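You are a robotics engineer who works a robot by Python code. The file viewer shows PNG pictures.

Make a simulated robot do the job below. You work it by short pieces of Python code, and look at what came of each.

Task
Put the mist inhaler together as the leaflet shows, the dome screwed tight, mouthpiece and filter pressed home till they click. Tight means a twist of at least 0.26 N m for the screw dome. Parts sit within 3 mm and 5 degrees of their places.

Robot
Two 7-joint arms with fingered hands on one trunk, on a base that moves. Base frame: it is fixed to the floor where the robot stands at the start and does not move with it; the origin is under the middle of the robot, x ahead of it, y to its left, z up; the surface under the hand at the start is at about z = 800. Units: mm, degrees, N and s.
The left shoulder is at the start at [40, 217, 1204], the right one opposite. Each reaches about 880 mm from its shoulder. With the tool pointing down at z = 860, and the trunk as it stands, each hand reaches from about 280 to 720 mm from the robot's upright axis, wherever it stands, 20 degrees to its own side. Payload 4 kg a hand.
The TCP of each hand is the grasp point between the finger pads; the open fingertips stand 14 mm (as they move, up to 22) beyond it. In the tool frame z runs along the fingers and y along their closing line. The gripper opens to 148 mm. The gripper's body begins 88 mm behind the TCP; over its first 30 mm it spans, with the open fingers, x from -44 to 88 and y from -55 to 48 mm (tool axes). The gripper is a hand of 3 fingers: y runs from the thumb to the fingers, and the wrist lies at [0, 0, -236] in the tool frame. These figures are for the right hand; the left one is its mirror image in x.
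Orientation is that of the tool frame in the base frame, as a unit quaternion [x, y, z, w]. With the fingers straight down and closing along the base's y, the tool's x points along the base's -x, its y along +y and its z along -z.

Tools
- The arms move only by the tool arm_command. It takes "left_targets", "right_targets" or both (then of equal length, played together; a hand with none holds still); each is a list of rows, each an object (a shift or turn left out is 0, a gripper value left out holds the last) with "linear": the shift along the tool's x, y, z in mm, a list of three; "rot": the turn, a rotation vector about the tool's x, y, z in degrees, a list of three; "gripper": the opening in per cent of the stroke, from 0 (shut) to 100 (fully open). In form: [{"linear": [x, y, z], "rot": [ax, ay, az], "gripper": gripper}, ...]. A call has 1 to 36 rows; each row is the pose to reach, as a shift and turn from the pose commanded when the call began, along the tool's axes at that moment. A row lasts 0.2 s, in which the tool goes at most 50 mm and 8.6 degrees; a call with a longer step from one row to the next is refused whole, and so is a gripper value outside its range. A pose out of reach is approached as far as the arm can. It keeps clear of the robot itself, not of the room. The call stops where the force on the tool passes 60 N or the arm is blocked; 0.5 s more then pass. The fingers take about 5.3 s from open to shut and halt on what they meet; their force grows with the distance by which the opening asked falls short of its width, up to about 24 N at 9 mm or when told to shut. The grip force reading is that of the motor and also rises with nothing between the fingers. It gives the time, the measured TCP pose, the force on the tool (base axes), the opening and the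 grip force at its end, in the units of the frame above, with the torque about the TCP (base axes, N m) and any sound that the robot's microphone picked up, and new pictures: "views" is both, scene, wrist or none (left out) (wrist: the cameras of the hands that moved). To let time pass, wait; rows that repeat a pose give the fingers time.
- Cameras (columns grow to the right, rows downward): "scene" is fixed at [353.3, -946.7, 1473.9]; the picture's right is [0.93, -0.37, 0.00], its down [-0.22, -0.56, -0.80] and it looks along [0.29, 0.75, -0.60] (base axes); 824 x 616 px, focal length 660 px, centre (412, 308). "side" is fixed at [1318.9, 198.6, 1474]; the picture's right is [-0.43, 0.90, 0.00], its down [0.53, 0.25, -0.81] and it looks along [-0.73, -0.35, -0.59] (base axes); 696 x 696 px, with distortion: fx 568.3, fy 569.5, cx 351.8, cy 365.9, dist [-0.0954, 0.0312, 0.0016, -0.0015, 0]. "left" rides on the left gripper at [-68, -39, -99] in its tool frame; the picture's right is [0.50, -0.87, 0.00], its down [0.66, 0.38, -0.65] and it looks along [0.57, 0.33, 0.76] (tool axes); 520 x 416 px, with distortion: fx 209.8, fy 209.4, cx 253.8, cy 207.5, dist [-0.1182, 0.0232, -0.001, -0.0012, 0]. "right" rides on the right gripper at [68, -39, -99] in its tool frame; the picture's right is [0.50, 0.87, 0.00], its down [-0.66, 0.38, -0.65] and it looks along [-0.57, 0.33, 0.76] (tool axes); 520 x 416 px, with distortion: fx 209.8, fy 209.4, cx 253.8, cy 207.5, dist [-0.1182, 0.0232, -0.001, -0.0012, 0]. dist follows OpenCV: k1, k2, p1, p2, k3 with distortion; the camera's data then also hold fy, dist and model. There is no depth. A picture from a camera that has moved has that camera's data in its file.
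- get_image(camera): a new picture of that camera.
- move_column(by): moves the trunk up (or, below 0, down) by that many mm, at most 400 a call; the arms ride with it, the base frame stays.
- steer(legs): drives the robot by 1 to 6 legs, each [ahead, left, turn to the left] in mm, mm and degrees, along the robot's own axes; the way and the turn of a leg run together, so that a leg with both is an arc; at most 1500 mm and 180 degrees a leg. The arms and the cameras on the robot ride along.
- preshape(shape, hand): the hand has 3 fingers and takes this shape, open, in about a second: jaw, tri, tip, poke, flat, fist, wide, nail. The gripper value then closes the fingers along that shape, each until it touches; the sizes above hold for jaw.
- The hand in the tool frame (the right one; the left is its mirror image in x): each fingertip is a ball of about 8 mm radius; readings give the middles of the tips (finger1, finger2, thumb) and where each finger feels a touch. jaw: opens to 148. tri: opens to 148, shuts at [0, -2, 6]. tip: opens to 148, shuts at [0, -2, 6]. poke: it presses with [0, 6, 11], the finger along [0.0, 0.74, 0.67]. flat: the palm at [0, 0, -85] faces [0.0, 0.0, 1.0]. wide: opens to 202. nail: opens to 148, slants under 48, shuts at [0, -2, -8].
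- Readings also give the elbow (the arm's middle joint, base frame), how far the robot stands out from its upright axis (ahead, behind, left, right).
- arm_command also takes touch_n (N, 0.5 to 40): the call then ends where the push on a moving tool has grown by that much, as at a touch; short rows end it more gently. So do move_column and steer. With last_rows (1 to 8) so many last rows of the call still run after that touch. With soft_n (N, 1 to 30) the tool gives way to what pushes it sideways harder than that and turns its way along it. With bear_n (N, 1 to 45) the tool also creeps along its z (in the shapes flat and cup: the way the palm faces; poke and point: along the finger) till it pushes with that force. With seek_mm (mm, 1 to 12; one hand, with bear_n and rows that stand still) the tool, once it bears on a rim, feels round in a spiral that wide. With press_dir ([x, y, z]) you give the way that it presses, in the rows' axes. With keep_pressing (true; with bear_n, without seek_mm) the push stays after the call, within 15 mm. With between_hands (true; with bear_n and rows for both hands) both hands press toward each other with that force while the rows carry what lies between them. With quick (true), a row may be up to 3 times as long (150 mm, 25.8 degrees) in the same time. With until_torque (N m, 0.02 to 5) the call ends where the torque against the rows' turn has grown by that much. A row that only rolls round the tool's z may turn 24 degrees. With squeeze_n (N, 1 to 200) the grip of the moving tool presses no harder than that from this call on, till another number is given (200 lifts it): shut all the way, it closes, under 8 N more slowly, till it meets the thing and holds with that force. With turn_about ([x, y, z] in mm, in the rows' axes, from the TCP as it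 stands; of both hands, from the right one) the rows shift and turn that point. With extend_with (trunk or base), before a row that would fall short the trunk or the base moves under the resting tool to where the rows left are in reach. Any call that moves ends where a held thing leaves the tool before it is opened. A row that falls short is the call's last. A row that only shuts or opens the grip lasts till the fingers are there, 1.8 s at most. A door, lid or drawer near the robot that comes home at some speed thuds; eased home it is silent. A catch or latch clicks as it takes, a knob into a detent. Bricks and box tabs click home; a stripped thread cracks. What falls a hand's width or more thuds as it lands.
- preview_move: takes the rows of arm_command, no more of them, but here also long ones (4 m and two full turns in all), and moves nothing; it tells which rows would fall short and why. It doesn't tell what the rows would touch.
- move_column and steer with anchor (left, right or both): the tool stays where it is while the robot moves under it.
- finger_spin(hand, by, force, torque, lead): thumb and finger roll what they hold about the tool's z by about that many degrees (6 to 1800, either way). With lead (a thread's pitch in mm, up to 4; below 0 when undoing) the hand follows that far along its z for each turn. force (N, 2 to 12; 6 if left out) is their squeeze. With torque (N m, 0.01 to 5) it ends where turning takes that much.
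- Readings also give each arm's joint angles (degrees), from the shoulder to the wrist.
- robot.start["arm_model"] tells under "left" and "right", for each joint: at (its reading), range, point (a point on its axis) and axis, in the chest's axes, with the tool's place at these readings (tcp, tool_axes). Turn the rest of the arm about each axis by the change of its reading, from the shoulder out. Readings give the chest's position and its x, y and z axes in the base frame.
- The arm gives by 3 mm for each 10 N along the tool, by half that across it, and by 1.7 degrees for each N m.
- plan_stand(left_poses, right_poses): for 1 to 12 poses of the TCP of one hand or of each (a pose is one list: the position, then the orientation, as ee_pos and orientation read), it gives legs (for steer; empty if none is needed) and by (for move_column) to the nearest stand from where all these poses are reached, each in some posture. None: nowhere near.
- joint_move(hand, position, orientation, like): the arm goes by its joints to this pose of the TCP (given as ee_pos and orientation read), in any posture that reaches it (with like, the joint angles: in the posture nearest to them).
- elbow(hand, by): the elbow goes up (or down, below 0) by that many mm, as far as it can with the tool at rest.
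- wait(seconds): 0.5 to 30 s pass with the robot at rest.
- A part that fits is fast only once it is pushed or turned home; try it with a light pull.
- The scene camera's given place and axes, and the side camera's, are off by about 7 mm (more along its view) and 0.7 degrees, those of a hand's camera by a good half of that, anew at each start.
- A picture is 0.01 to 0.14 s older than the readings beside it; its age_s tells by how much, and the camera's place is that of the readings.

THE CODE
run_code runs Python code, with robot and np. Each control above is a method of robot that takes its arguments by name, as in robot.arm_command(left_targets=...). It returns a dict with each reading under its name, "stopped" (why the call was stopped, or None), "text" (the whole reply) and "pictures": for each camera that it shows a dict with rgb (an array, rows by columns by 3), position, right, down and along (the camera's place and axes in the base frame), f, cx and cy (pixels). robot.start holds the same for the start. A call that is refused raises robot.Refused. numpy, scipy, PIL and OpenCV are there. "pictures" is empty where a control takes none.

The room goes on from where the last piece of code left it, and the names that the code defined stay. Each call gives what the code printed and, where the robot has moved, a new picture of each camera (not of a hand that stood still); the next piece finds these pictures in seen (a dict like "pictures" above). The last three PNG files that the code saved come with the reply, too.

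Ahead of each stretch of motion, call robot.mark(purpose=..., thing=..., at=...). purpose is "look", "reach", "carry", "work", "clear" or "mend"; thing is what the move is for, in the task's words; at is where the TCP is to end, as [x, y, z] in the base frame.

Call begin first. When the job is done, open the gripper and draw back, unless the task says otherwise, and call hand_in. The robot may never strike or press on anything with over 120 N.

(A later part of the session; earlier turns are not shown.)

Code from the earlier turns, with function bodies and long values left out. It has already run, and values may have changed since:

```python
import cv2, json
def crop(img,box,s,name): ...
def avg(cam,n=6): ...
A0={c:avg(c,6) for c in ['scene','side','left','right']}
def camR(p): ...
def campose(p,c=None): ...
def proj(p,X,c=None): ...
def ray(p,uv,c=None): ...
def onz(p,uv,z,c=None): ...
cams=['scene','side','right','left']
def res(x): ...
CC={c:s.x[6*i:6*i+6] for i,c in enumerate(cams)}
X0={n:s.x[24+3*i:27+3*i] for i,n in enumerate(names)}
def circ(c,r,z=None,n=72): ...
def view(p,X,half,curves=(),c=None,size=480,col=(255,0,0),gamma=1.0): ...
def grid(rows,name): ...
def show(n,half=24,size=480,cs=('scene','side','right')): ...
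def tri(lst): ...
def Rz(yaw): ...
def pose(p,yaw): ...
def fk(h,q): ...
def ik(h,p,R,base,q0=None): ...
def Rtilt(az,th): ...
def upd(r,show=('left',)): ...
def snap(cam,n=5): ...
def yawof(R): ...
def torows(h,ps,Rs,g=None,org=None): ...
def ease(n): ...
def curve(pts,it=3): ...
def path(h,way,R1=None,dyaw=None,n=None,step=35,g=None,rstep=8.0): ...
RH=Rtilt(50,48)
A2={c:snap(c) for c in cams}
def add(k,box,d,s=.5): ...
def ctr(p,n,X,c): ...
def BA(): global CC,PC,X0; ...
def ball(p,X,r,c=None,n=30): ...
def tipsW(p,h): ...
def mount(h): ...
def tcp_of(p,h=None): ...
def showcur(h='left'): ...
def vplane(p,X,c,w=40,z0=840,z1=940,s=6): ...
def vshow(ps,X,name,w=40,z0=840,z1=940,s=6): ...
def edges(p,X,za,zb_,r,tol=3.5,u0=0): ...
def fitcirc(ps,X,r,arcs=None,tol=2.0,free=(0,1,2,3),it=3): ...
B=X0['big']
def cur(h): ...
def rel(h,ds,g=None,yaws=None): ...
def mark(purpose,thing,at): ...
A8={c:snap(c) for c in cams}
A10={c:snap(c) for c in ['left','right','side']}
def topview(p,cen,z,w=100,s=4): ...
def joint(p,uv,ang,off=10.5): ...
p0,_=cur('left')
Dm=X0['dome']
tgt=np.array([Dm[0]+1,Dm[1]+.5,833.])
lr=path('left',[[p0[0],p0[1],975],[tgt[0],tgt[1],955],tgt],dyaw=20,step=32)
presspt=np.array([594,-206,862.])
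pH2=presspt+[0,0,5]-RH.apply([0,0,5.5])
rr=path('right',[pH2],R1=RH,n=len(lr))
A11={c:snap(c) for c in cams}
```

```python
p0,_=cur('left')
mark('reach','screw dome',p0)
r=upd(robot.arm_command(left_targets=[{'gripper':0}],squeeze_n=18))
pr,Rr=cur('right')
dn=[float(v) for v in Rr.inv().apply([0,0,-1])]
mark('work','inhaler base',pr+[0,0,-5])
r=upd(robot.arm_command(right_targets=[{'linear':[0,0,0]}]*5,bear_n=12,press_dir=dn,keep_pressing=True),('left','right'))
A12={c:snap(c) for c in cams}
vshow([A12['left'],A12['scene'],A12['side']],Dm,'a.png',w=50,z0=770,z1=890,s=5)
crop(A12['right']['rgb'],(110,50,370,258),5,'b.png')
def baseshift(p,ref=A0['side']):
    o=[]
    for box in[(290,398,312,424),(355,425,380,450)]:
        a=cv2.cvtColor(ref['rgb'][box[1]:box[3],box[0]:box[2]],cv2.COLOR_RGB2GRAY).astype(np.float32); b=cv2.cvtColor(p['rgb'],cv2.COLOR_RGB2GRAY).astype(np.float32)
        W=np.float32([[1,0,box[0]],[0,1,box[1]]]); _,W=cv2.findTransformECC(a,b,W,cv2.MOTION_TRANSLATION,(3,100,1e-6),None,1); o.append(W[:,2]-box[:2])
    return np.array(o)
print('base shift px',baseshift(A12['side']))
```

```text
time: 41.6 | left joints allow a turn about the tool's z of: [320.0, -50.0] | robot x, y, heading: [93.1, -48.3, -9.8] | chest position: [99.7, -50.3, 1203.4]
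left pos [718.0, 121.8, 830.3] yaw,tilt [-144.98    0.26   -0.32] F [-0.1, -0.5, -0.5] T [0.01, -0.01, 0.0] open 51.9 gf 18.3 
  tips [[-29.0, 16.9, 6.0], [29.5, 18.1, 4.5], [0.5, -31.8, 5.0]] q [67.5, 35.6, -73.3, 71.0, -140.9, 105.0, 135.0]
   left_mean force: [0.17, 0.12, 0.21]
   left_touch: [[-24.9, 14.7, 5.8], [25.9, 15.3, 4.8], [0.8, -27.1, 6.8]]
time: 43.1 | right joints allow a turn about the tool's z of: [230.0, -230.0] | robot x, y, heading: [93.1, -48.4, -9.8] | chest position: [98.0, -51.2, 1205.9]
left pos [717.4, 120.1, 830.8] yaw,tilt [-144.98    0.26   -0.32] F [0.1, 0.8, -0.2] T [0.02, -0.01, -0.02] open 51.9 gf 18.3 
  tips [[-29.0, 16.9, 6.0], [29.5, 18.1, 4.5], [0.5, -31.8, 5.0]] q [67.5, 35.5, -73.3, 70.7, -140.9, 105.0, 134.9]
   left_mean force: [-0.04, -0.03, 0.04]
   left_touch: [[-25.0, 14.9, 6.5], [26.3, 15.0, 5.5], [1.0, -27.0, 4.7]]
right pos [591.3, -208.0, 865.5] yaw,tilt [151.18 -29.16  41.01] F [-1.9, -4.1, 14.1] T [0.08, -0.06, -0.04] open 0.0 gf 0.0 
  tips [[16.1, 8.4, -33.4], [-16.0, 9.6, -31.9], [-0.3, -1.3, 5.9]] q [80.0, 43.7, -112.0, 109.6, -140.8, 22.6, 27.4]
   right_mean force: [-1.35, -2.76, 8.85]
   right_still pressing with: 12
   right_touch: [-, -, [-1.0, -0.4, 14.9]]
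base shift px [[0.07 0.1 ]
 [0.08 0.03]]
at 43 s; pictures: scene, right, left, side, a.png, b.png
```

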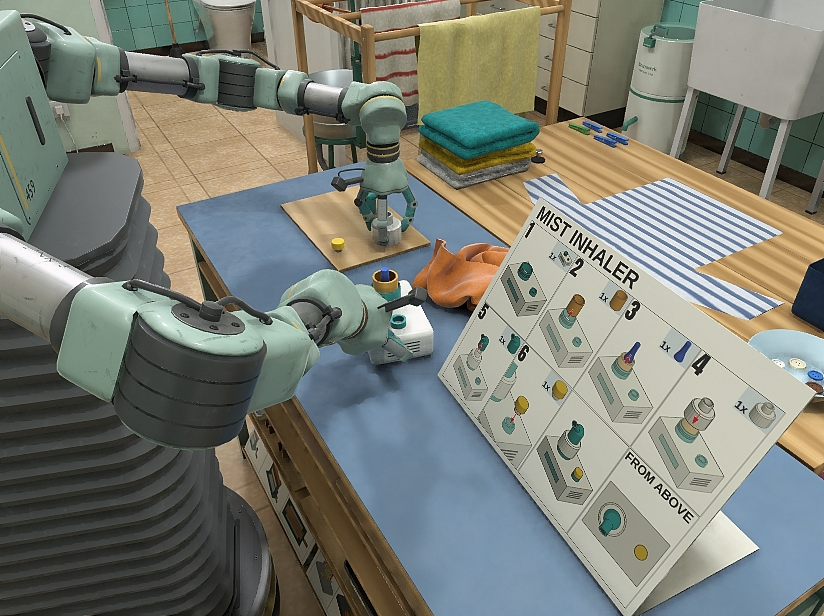

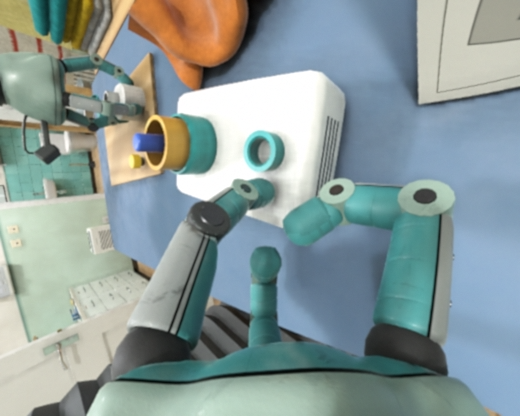

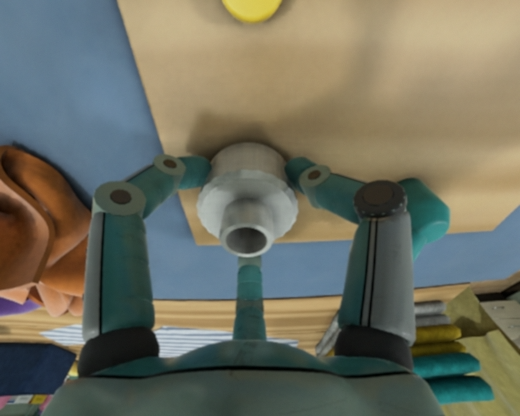

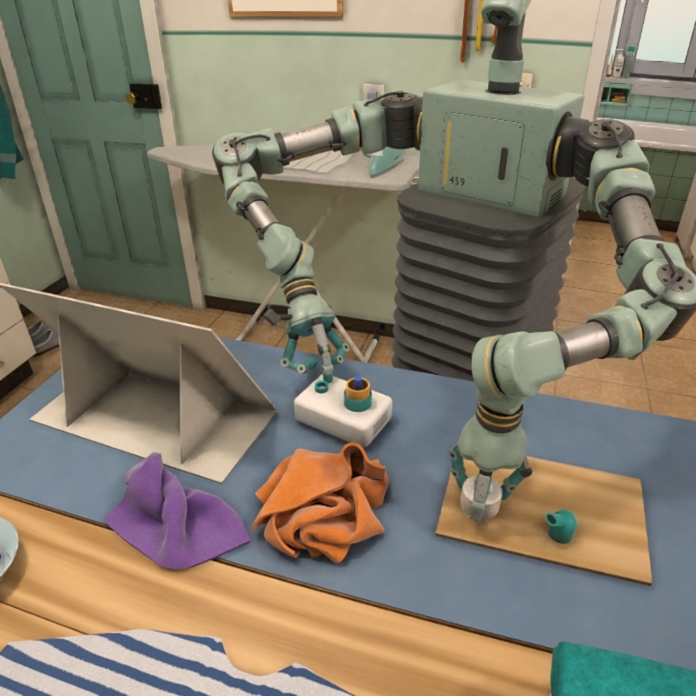

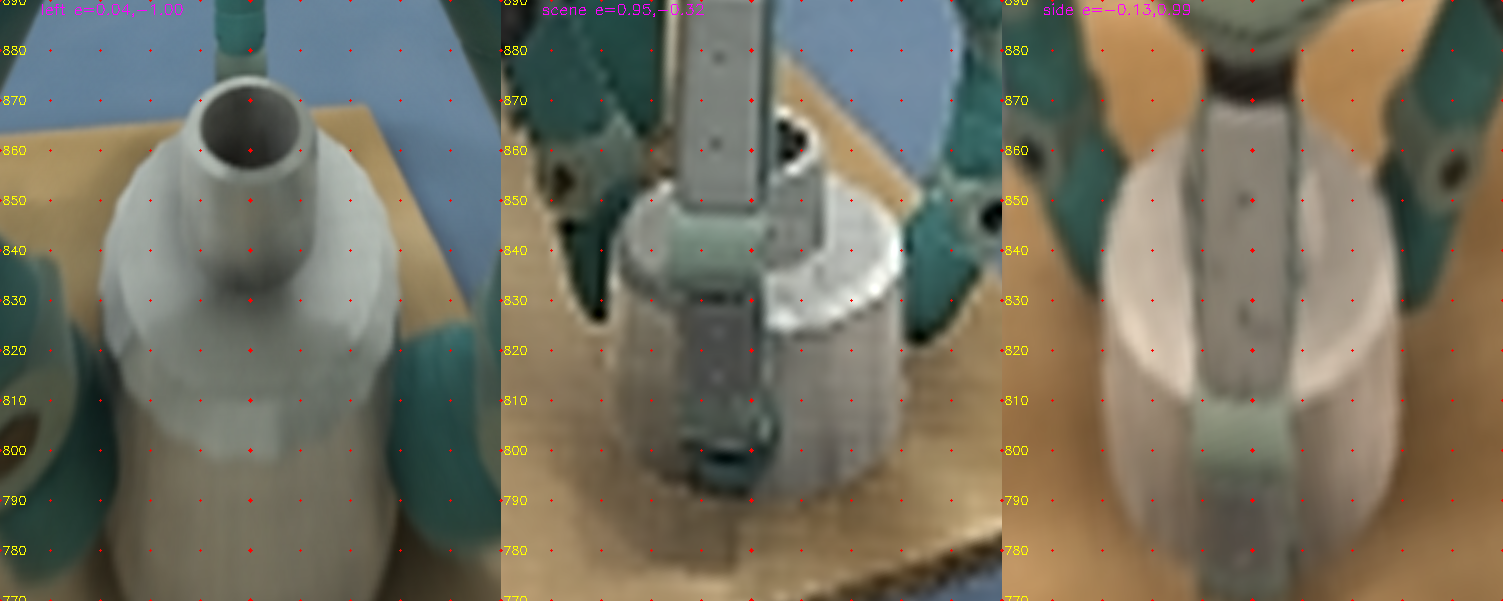

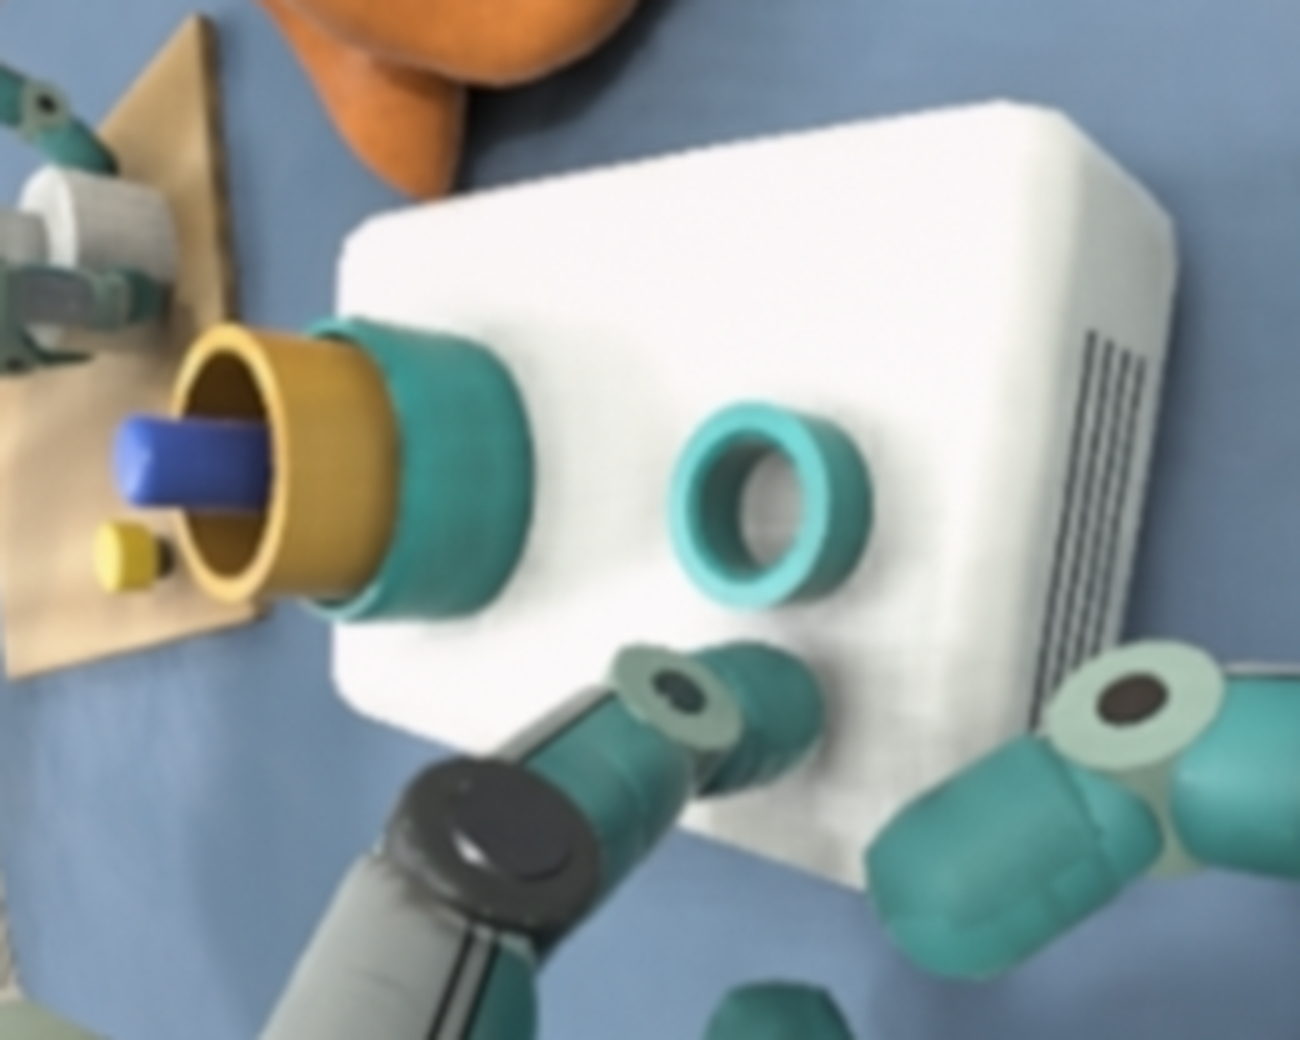

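```python
p0,_=cur('left')
tgt=np.array([628.6,-126.7,907.])-Rz(215).apply([.3,2,0])
mark('carry','screw dome',tgt)
rows=path('left',[[p0[0],p0[1],975],[tgt[0],tgt[1],985],tgt+[0,0,22]],dyaw=0,step=38)
_,R0=cur('left')
for dz in(15,9,4,0):
    w=dict(rows[-1]); w['linear']=[float(v) for v in R0.inv().apply(tgt+[0,0,dz]-p0)]; rows.append(w)
print(len(rows),robot.preview_move(left_targets=rows)['text'])
r=upd(robot.arm_command(left_targets=rows),('left','right'))
showcur()
A13={c:snap(c) for c in cams}
vshow([A13['left'],A13['right'],A13['side']],B,'a.png',z0=810,z1=950)
print('base shift px',baseshift(A13['side']))
for c in('left','right','side'):
    print(c,'ring',edges(A13[c],B,853,858,24),'dome',edges(A13[c],B,882,886,29.5),'neck',edges(A13[c],B,926,934,13))
```

```text
16 every row is in reach
left fingertips at the last pose, as now bent (base frame): [[614.0, -155.0, 900.0], [663.0, -122.0, 901.0], [610.0, -98.0, 901.0]]
time: 47.3 | left joints allow a turn about the tool's z of: [350.0, -20.0] | robot x, y, heading: [93.1, -48.3, -9.8] | chest position: [98.9, -51.7, 1203.2]
left pos [627.0, -126.2, 906.9] yaw,tilt [-144.98   -0.18    0.18] F [-0.3, 0.1, 0.6] T [0.03, -0.01, 0.0] open 51.9 gf 18.3 
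  tips [[-29.0, 16.9, 6.0], [30.3, 16.5, 5.0], [-0.6, -32.9, 5.6]] q [74.5, 11.1, -75.5, 79.8, -149.2, 121.4, 158.7]
   left_touch: [[-24.9, 13.4, 6.4], [26.0, 13.7, 5.3], [1.5, -28.0, 5.1]]
right pos [594.0, -206.7, 865.4] yaw,tilt [151.08 -28.9   40.89] F [0.3, 0.1, 11.7] T [0.11, -0.07, 0.0] open 0.0 gf 0.1 
  tips [[16.1, 8.4, -33.4], [-16.0, 9.6, -31.9], [-1.2, -0.1, 5.5]] q [80.7, 43.4, -112.6, 109.6, -140.0, 22.6, 27.0]
   right_still pressing with: 12
   right_touch: [-, -, [-1.3, 0.8, 15.1]]
cam-tcp left [ 626.59 -125.81  906.14] [-145.     -0.22    0.17]
base shift px [[0.25 0.13]
 [0.06 0.04]]
left ring (np.float64(-0.4499999999999993), np.float64(26.95), array([ 0.04, -1.  ,  0.  ])) dome (np.float64(-0.40000000000000036), np.float64(27.9), array([ 0.04, -1.  ,  0.  ])) neck (np.float64(-1.5999999999999996), np.float64(14.0), array([ 0.04, -1.  ,  0.  ]))
right ring (np.float64(-0.5499999999999989), np.float64(24.85), array([ 1.  , -0.09,  0.  ])) dome (np.float64(-2.1999999999999993), np.float64(30.7), array([ 1.  , -0.09,  0.  ])) neck (np.float64(-1.8500000000000005), np.float64(14.45), array([ 1.  , -0.09,  0.  ]))
side ring (np.float64(-0.5), np.float64(24.0), array([-0.43,  0.9 ,  0.  ])) dome (np.float64(2.5), np.float64(28.7), array([-0.43,  0.9 ,  0.  ])) neck (np.float64(2.5999999999999996), np.float64(12.9), array([-0.43,  0.9 ,  0.  ]))
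at 47 s; pictures: scene, left, side, a.png
```

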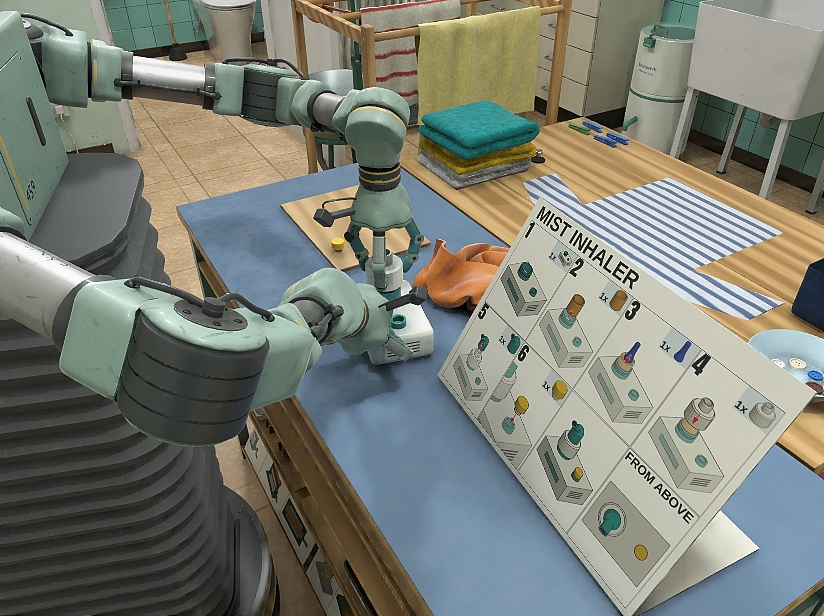

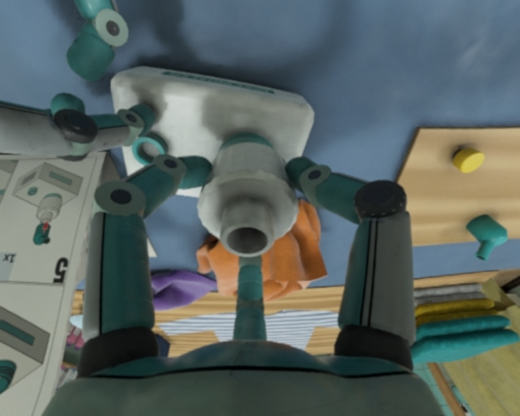

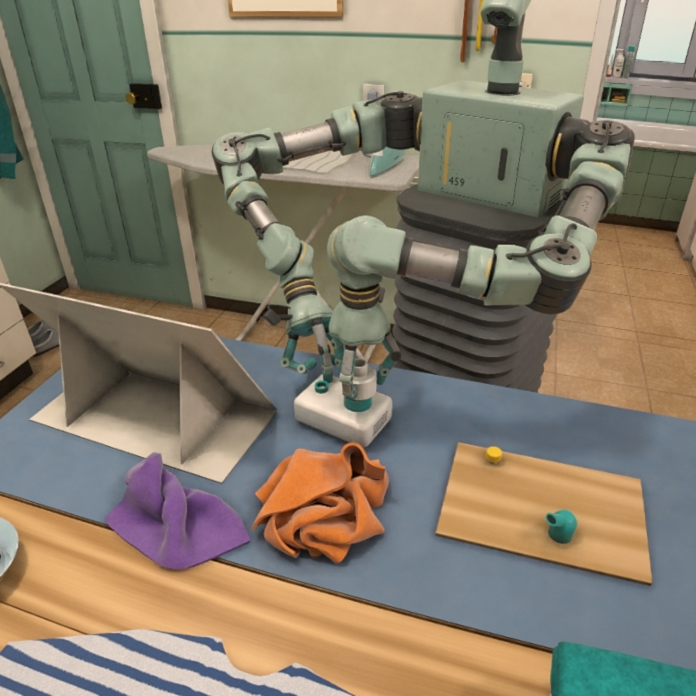

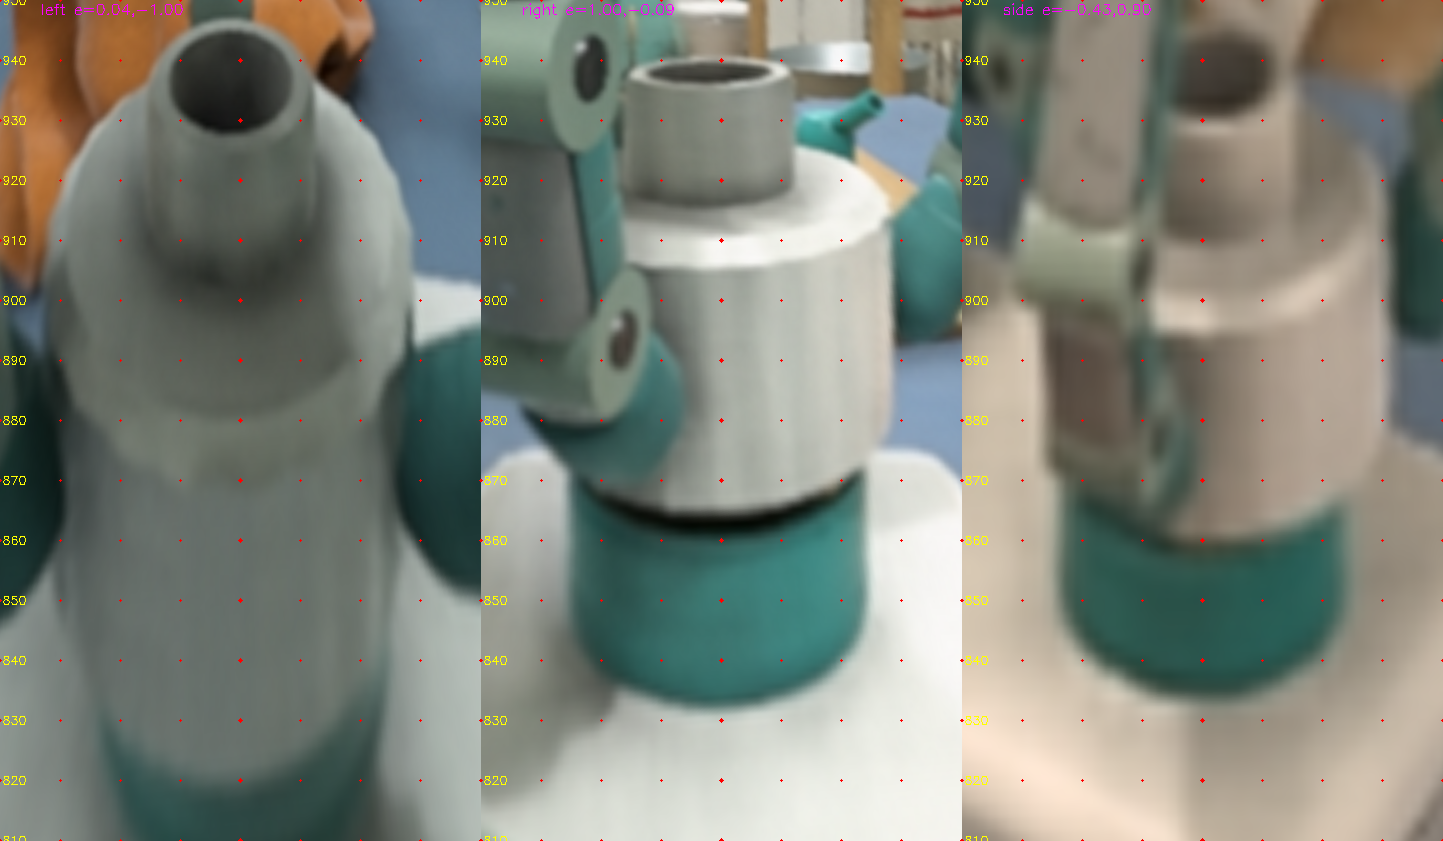

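```python
vshow([A13['left']],B,'a.png',z0=780,z1=900,s=8)
for c in('left','right','side'):
    arc=[[(-60,60)]] if c=='left' else [[(-10,75)]]
    print(c,'ring',fitcirc([A13[c]],[628.3,-127,854],24,arcs=[[(-55,55)]],free=(0,1)),'dome',fitcirc([A13[c]],[627,-125.5,882.5],29.7,arcs=arc,free=(0,1)))
print(edges(A11['side'],Dm,808,815,29.5),edges(A12['side'],Dm,808,815,29.5))
```

```text
left ring (array([ 628.5, -127.5,  854. ,   24. ]), 0.09, 19) dome (array([ 626.53, -125.37,  882.5 ,   29.7 ]), 0.34, 16)
right ring (array([ 626.78, -129.1 ,  854.  ,   24.  ]), 0.11, 23) dome (array([ 626.27, -124.99,  882.5 ,   29.7 ]), 0.11, 17)
side ring (array([ 628.28, -126.46,  854.  ,   24.  ]), 0.09, 23) dome (array([ 625.59, -126.2 ,  882.5 ,   29.7 ]), 0.1, 18)
(np.float64(0.6000000000000014), np.float64(29.5), array([-0.13,  0.99,  0.  ])) (np.float64(-0.34999999999999964), np.float64(29.549999999999997), array([-0.13,  0.99,  0.  ]))
at 47 s; pictures: a.png
```

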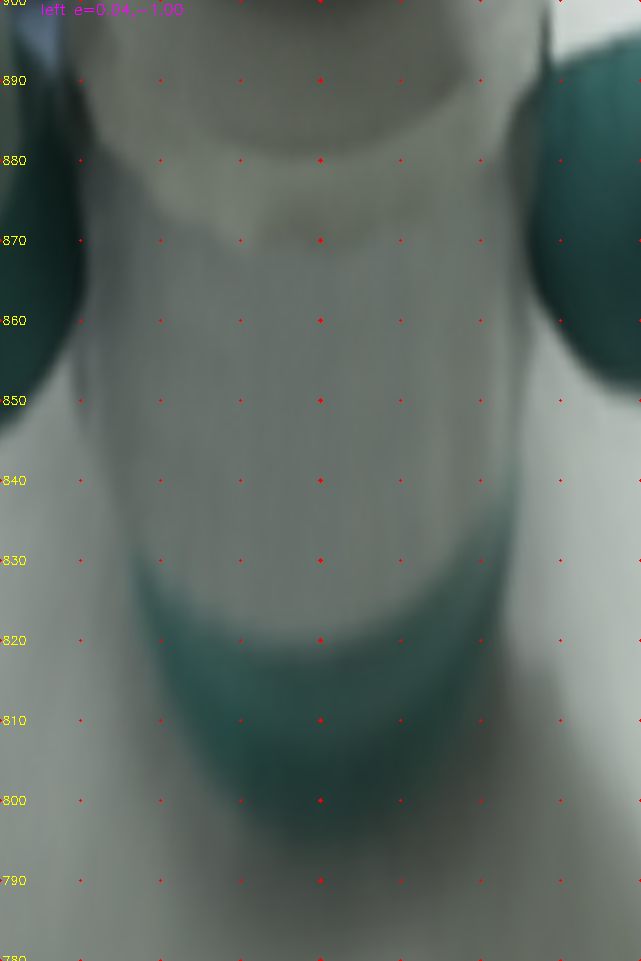

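```python
p0,_=cur('left')
zs=np.cumsum([1.5,2,1.5,1.5,1.5,1.5,1.5,1.5,1.5,1.5,1.5])
mark('carry','screw dome',p0+[1.6,-1.8,-12])
r=upd(robot.arm_command(left_targets=rel('left',[[1.6,-1.8,-z] for z in zs]),touch_n=3),('left','right'))
showcur()
def domecheck():
    A={c:snap(c,4) for c in ['left','right','side']}
    vshow([A['left'],A['right'],A['side']],B,'a.png',z0=800,z1=945)
    print('base shift px',baseshift(A['side']).ravel())
    return A
A14=domecheck()
```

```text
time: 49.6 | left joints allow a turn about the tool's z of: [350.0, -20.0] | robot x, y, heading: [93.1, -48.3, -9.8] | chest position: [98.6, -51.9, 1203.2] | stopped in row 9 (left hand): the force on the tool changed by as much as was asked; the commanded pose now lies on the row's line, as far along as the tool got
left pos [628.9, -127.0, 895.7] yaw,tilt [-144.98   -0.07    0.14] F [-0.6, -1.5, 0.0] T [-0.1, 0.06, 0.05] open 51.9 gf 18.0 
  tips [[-29.0, 17.4, 4.8], [30.3, 16.5, 5.0], [-0.6, -32.9, 5.6]] q [73.4, 10.7, -75.6, 78.7, -149.5, 120.1, 158.7]
   left_touch: [[-24.9, 13.5, 4.8], [25.9, 14.1, 4.3], [0.4, -28.4, 5.8]]
right pos [594.0, -206.7, 865.9] yaw,tilt [151.24 -28.89  41.05] F [0.3, 0.3, 12.9] T [0.08, -0.08, 0.02] open 0.0 gf 0.0 
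  tips [[16.1, 8.4, -33.4], [-16.0, 9.6, -31.9], [-1.2, -0.1, 5.5]] q [80.8, 43.4, -112.6, 109.6, -139.9, 22.6, 27.0]
   right_still pressing with: 12
   right_touch: [-, -, [-1.1, 0.9, 14.8]]
cam-tcp left [ 627.99 -127.25  895.81] [-145.     -0.08    0.1 ]
base shift px [0.23 0.16 0.14 0.02]
at 50 s; pictures: scene, left, side, a.png
```

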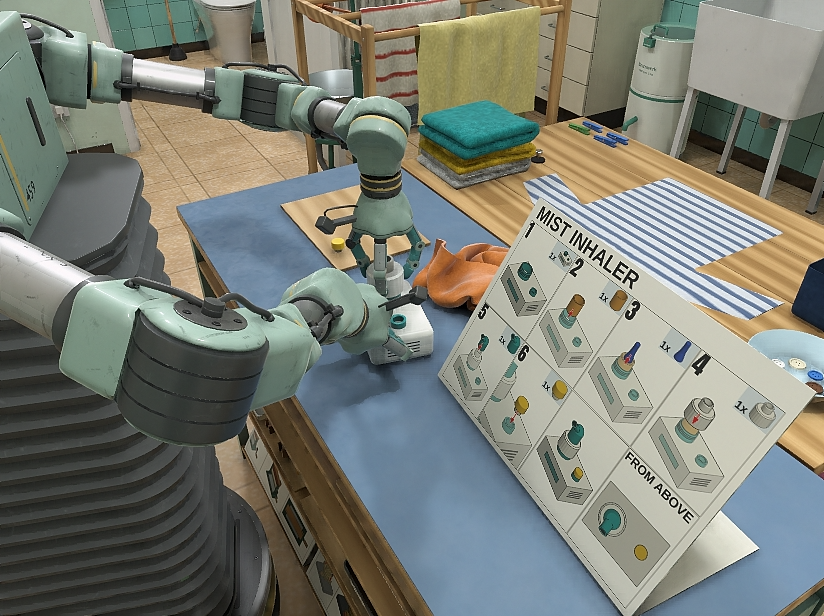

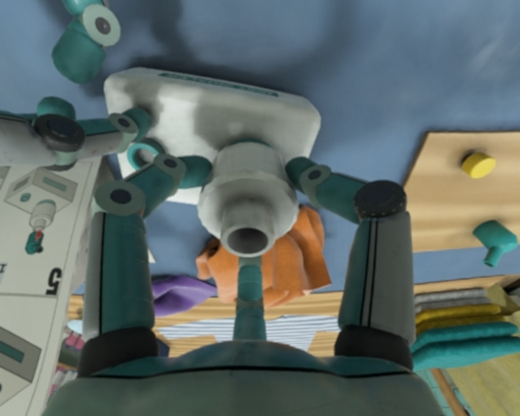

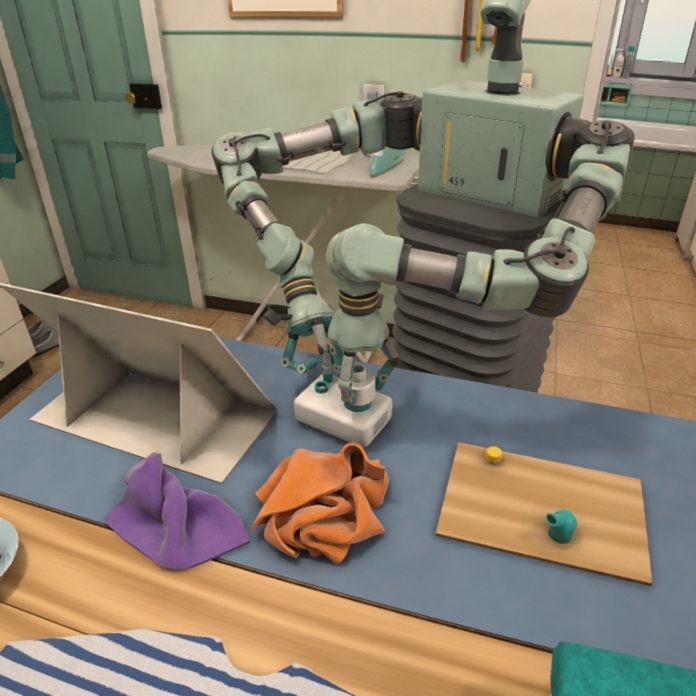

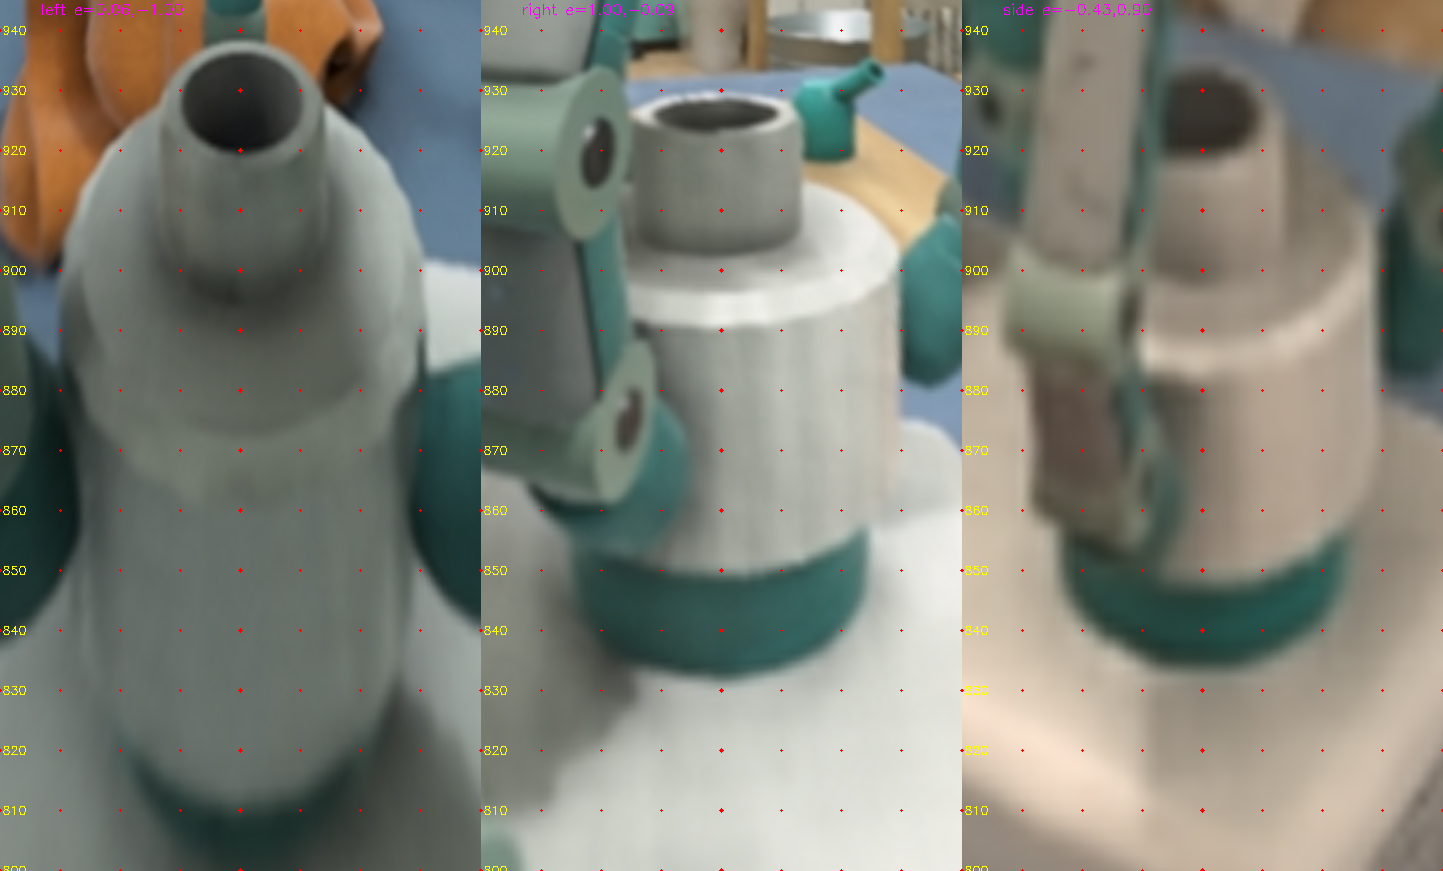

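```python
p0,_=cur('left')
mark('work','screw dome',p0+[0,0,-3])
an=np.cumsum([8,12]+[16]*18+[12])
rows=[{'rot':[0,0,float(a)]} for a in an]
print(an[-1],robot.preview_move(left_targets=rows)['text'])
r=upd(robot.arm_command(left_targets=rows,bear_n=4,until_torque=0.16,turn_about=[0.4,1.3,0]),('left','right'))
showcur()
A15=domecheck()
```

```text
320 every row is in reach
left fingertips at the last pose, as now bent (base frame): [[639.0, -159.0, 890.0], [654.0, -102.0, 890.0], [598.0, -118.0, 889.0]]
time: 54.4 | left joints allow a turn about the tool's z of: [30.0, -340.0] | robot x, y, heading: [93.1, -48.3, -9.8] | chest position: [98.3, -51.2, 1203.1]
left pos [629.1, -127.7, 891.1] yaw,tilt [-105.02    0.     -0.  ] F [-1.8, -0.7, 4.4] T [-0.02, 0.06, 0.02] open 52.6 gf 18.1 
  tips [[-28.9, 15.9, 5.3], [30.3, 16.5, 5.0], [-0.6, -32.9, 5.6]] q [95.2, 8.6, -113.9, 78.1, -102.9, 81.2, -141.7]
   left_touch: [[-24.6, 13.8, 4.6], [26.7, 13.8, 4.6], [0.5, -27.9, 4.8]]
right pos [594.2, -206.4, 865.3] yaw,tilt [151.24 -28.89  41.05] F [1.5, 1.1, 11.7] T [0.13, -0.09, 0.0] open 0.0 gf 0.1 
  tips [[16.1, 8.4, -33.4], [-16.0, 9.6, -31.9], [-1.2, -0.1, 5.5]] q [80.6, 43.3, -112.5, 109.5, -139.9, 22.6, 26.9]
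   right_still pressing with: 12
   right_touch: [-, -, [-0.7, 1.1, 13.7]]
cam-tcp left [ 628.76 -128.23  891.22] [-105.02    0.01   -0.02]
base shift px [0.19 0.17 0.04 0.02]
at 54 s; pictures: scene, left, side, a.png
```

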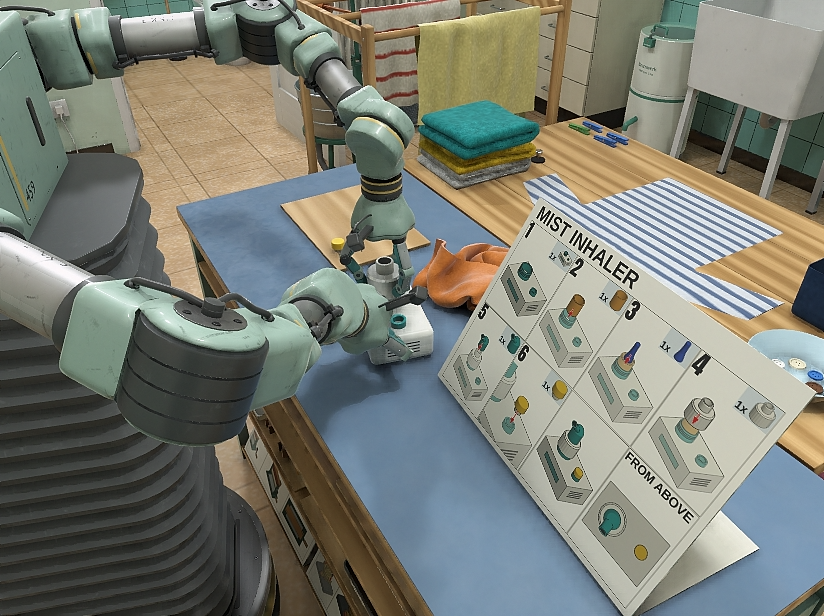

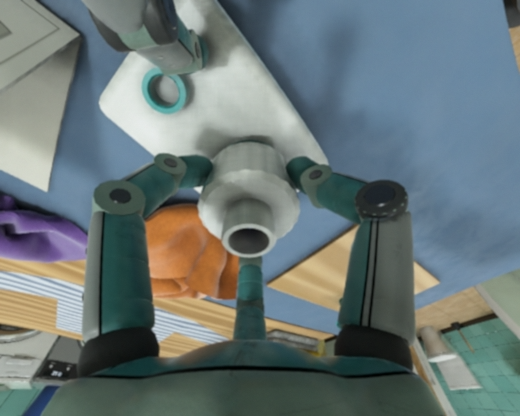

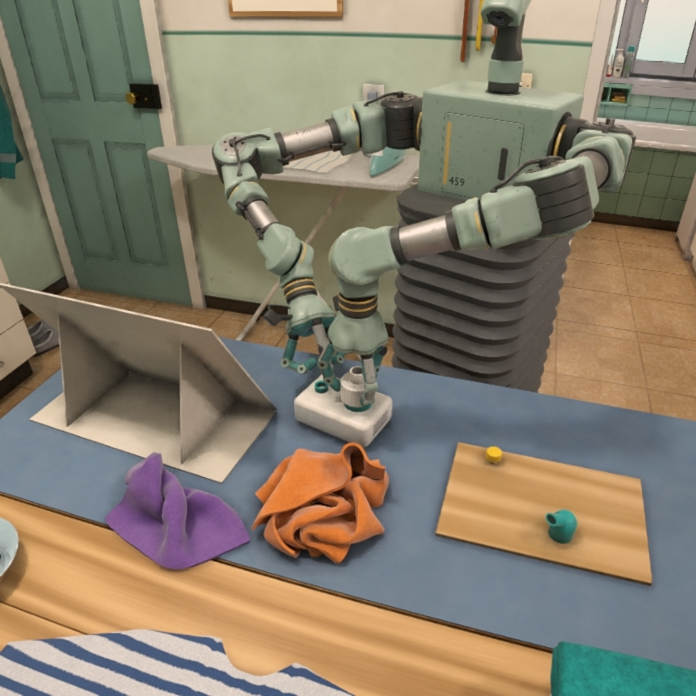

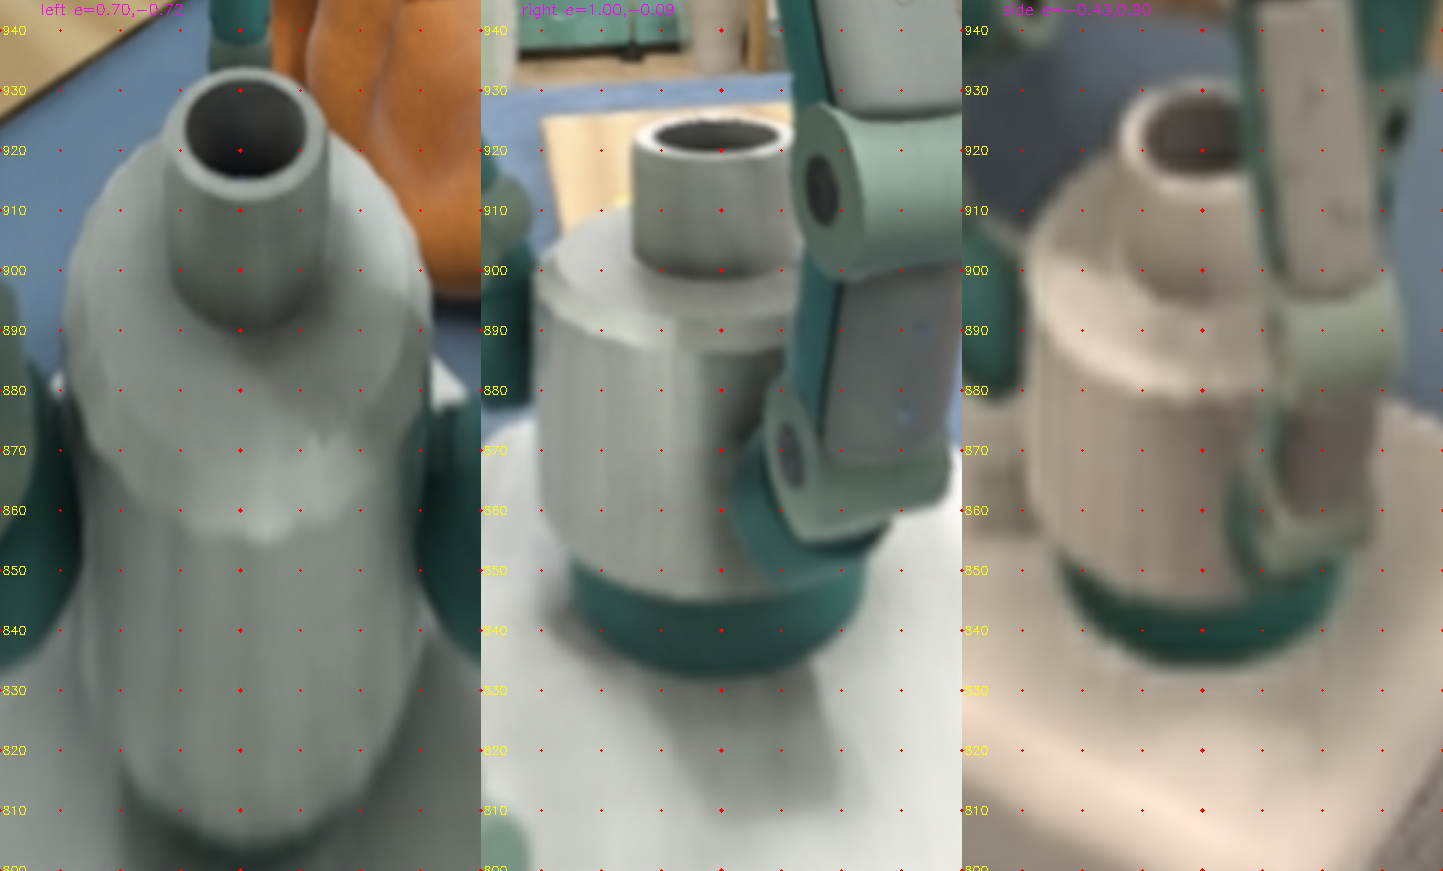

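```python
p0,_=cur('left')
mark('work','screw dome',p0)
an=np.cumsum([14]+[23]*12+[10])
rows=[{'gripper':70/1.48,'linear':[0,0,-1]}]+[{'rot':[0,0,-float(a)],'linear':[0,0,-1]} for a in an]
rows.append(dict(rows[-1],gripper=0))
r=upd(robot.arm_command(left_targets=rows,turn_about=[0.4,1.3,0],squeeze_n=20),('left','right'))
showcur()
A16=domecheck()
```

```text
time: 59.4 | left joints allow a turn about the tool's z of: [330.0, -40.0] | robot x, y, heading: [93.1, -48.3, -9.8] | chest position: [98.1, -51.4, 1204.5]
left pos [629.8, -125.8, 891.5] yaw,tilt [-164.83   -0.07    0.36] F [-0.3, 1.4, 0.6] T [-0.04, -0.01, 0.0] open 52.1 gf 19.6 
  tips [[-29.6, 17.5, 5.3], [29.8, 16.8, 5.5], [0.3, -30.9, 5.4]] q [77.4, 11.5, -83.6, 78.3, -139.4, 111.4, 145.0]
   left_touch: [[-25.5, 15.3, 5.2], [26.1, 14.2, 5.1], [-0.6, -26.4, 5.3]]
right pos [594.1, -206.5, 865.8] yaw,tilt [151.24 -28.89  41.05] F [-1.0, -0.7, 12.7] T [0.09, -0.08, 0.01] open 0.0 gf 0.1 
  tips [[16.1, 8.4, -33.4], [-16.0, 9.6, -31.9], [-1.2, -0.1, 5.5]] q [80.5, 43.4, -112.4, 109.5, -140.0, 22.6, 26.9]
   right_still pressing with: 12
   right_touch: [-, -, [-1.1, 1.5, 14.8]]
cam-tcp left [ 628.37 -125.75  890.7 ] [-164.81   -0.04    0.34]
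base shift px [ 0.24  0.12  0.12 -0.04]
at 59 s; pictures: scene, left, side, a.png
```

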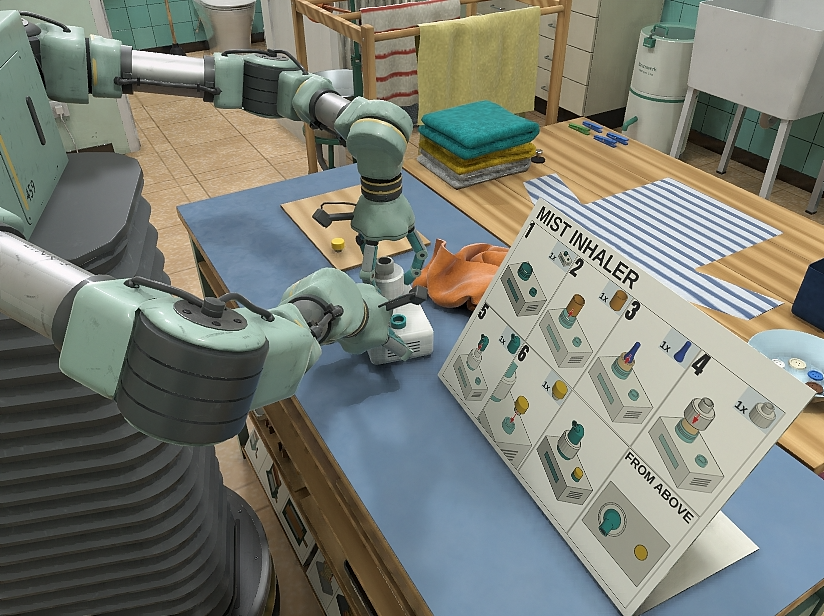

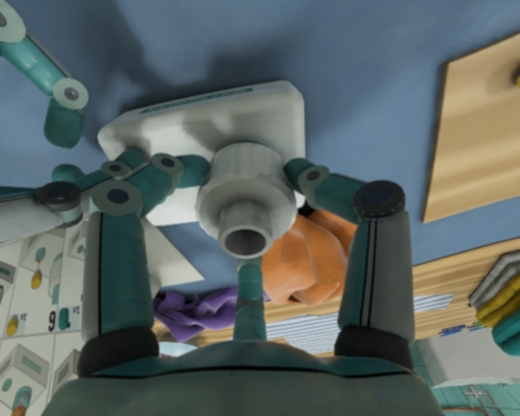

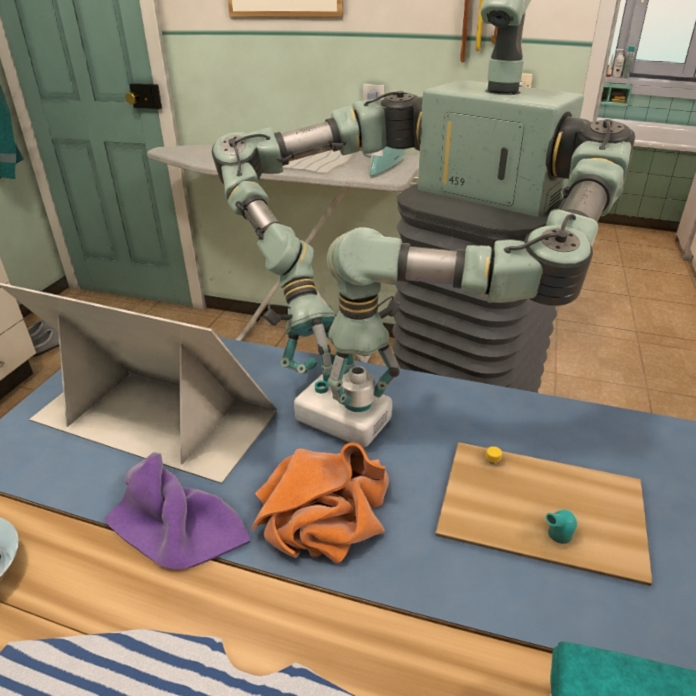

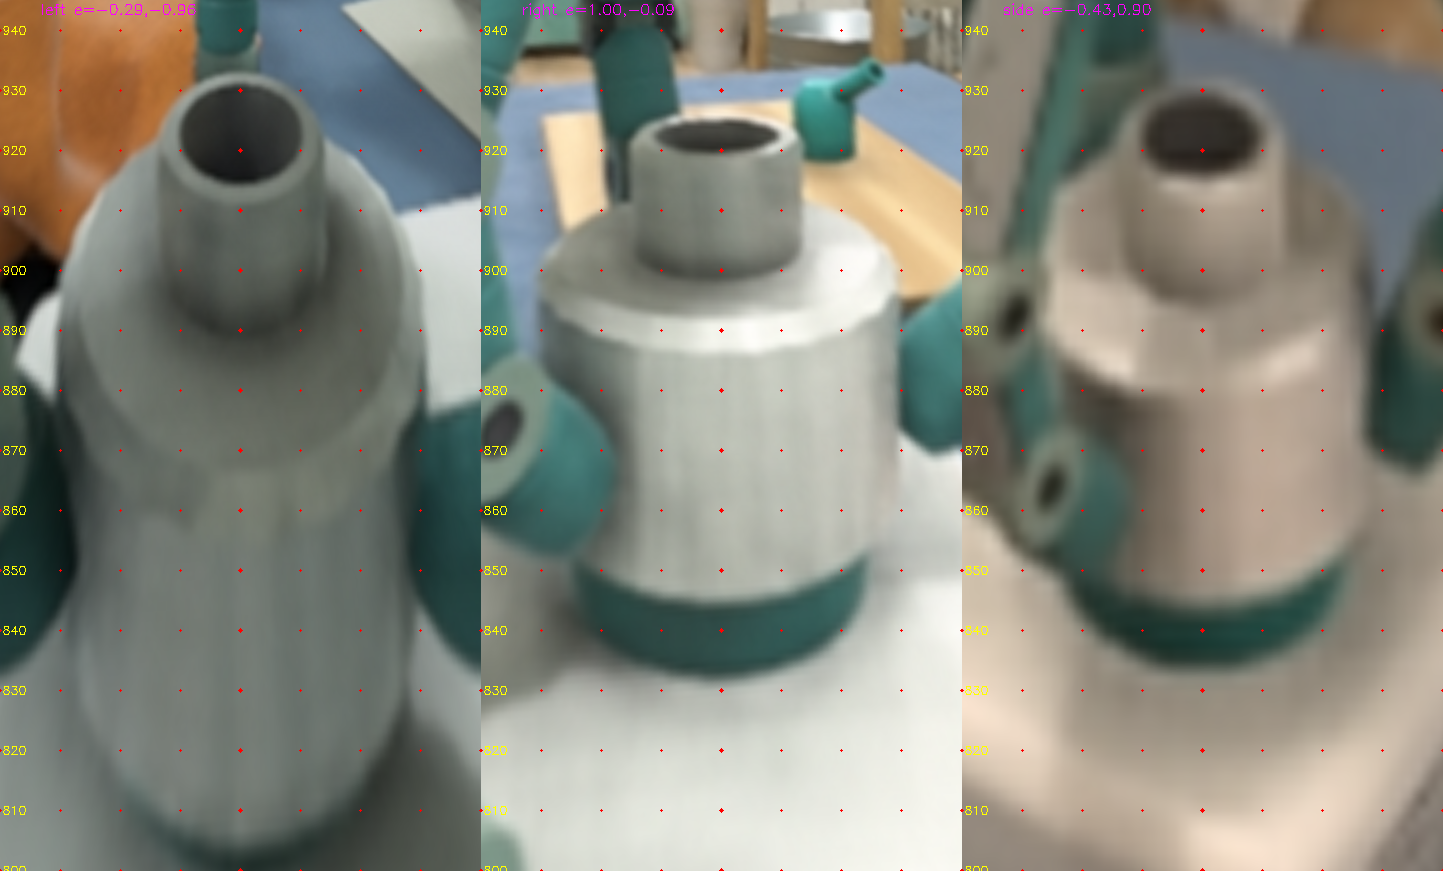

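```python
p0,_=cur('left')
mark('work','screw dome',p0+[0,0,-3])
an=np.cumsum([6]+[10]*31)
rows=[{'rot':[0,0,float(a)]} for a in an]
r=upd(robot.arm_command(left_targets=rows,bear_n=4,until_torque=0.15,turn_about=[0.3,1.3,0]),('left','right'))
showcur()
A17=domecheck()
```

```text
time: 66.3 | left joints allow a turn about the tool's z of: [10.0, -360.0] | robot x, y, heading: [93.1, -48.3, -9.8] | chest position: [97.2, -50.8, 1203.4]
left pos [629.5, -125.8, 887.8] yaw,tilt [-120.57   -0.14    0.21] F [-4.3, 1.3, 1.9] T [0.02, 0.02, 0.04] open 52.4 gf 20.8 
  tips [[-29.6, 17.5, 5.3], [29.8, 16.8, 5.5], [0.2, -32.1, 5.2]] q [95.9, 8.1, -116.3, 78.2, -100.9, 78.7, -156.5]
   left_touch: [[-26.2, 15.5, 4.5], [24.6, 15.5, 5.2], [-0.2, -27.5, 5.5]]
right pos [594.1, -206.5, 865.7] yaw,tilt [151.18 -28.82  40.78] F [1.1, -0.1, 11.8] T [0.12, -0.11, 0.0] open 0.0 gf 0.0 
  tips [[16.1, 8.4, -33.4], [-16.0, 9.6, -31.9], [-1.2, -0.1, 5.5]] q [80.5, 43.3, -112.5, 109.4, -139.9, 22.5, 26.9]
   right_still pressing with: 12
   right_touch: [-, -, [-1.1, 0.7, 14.4]]
cam-tcp left [ 628.31 -126.35  886.69] [-120.62   -0.12    0.23]
base shift px [0.17 0.12 0.03 0.05]
at 66 s; pictures: scene, left, side, a.png
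```

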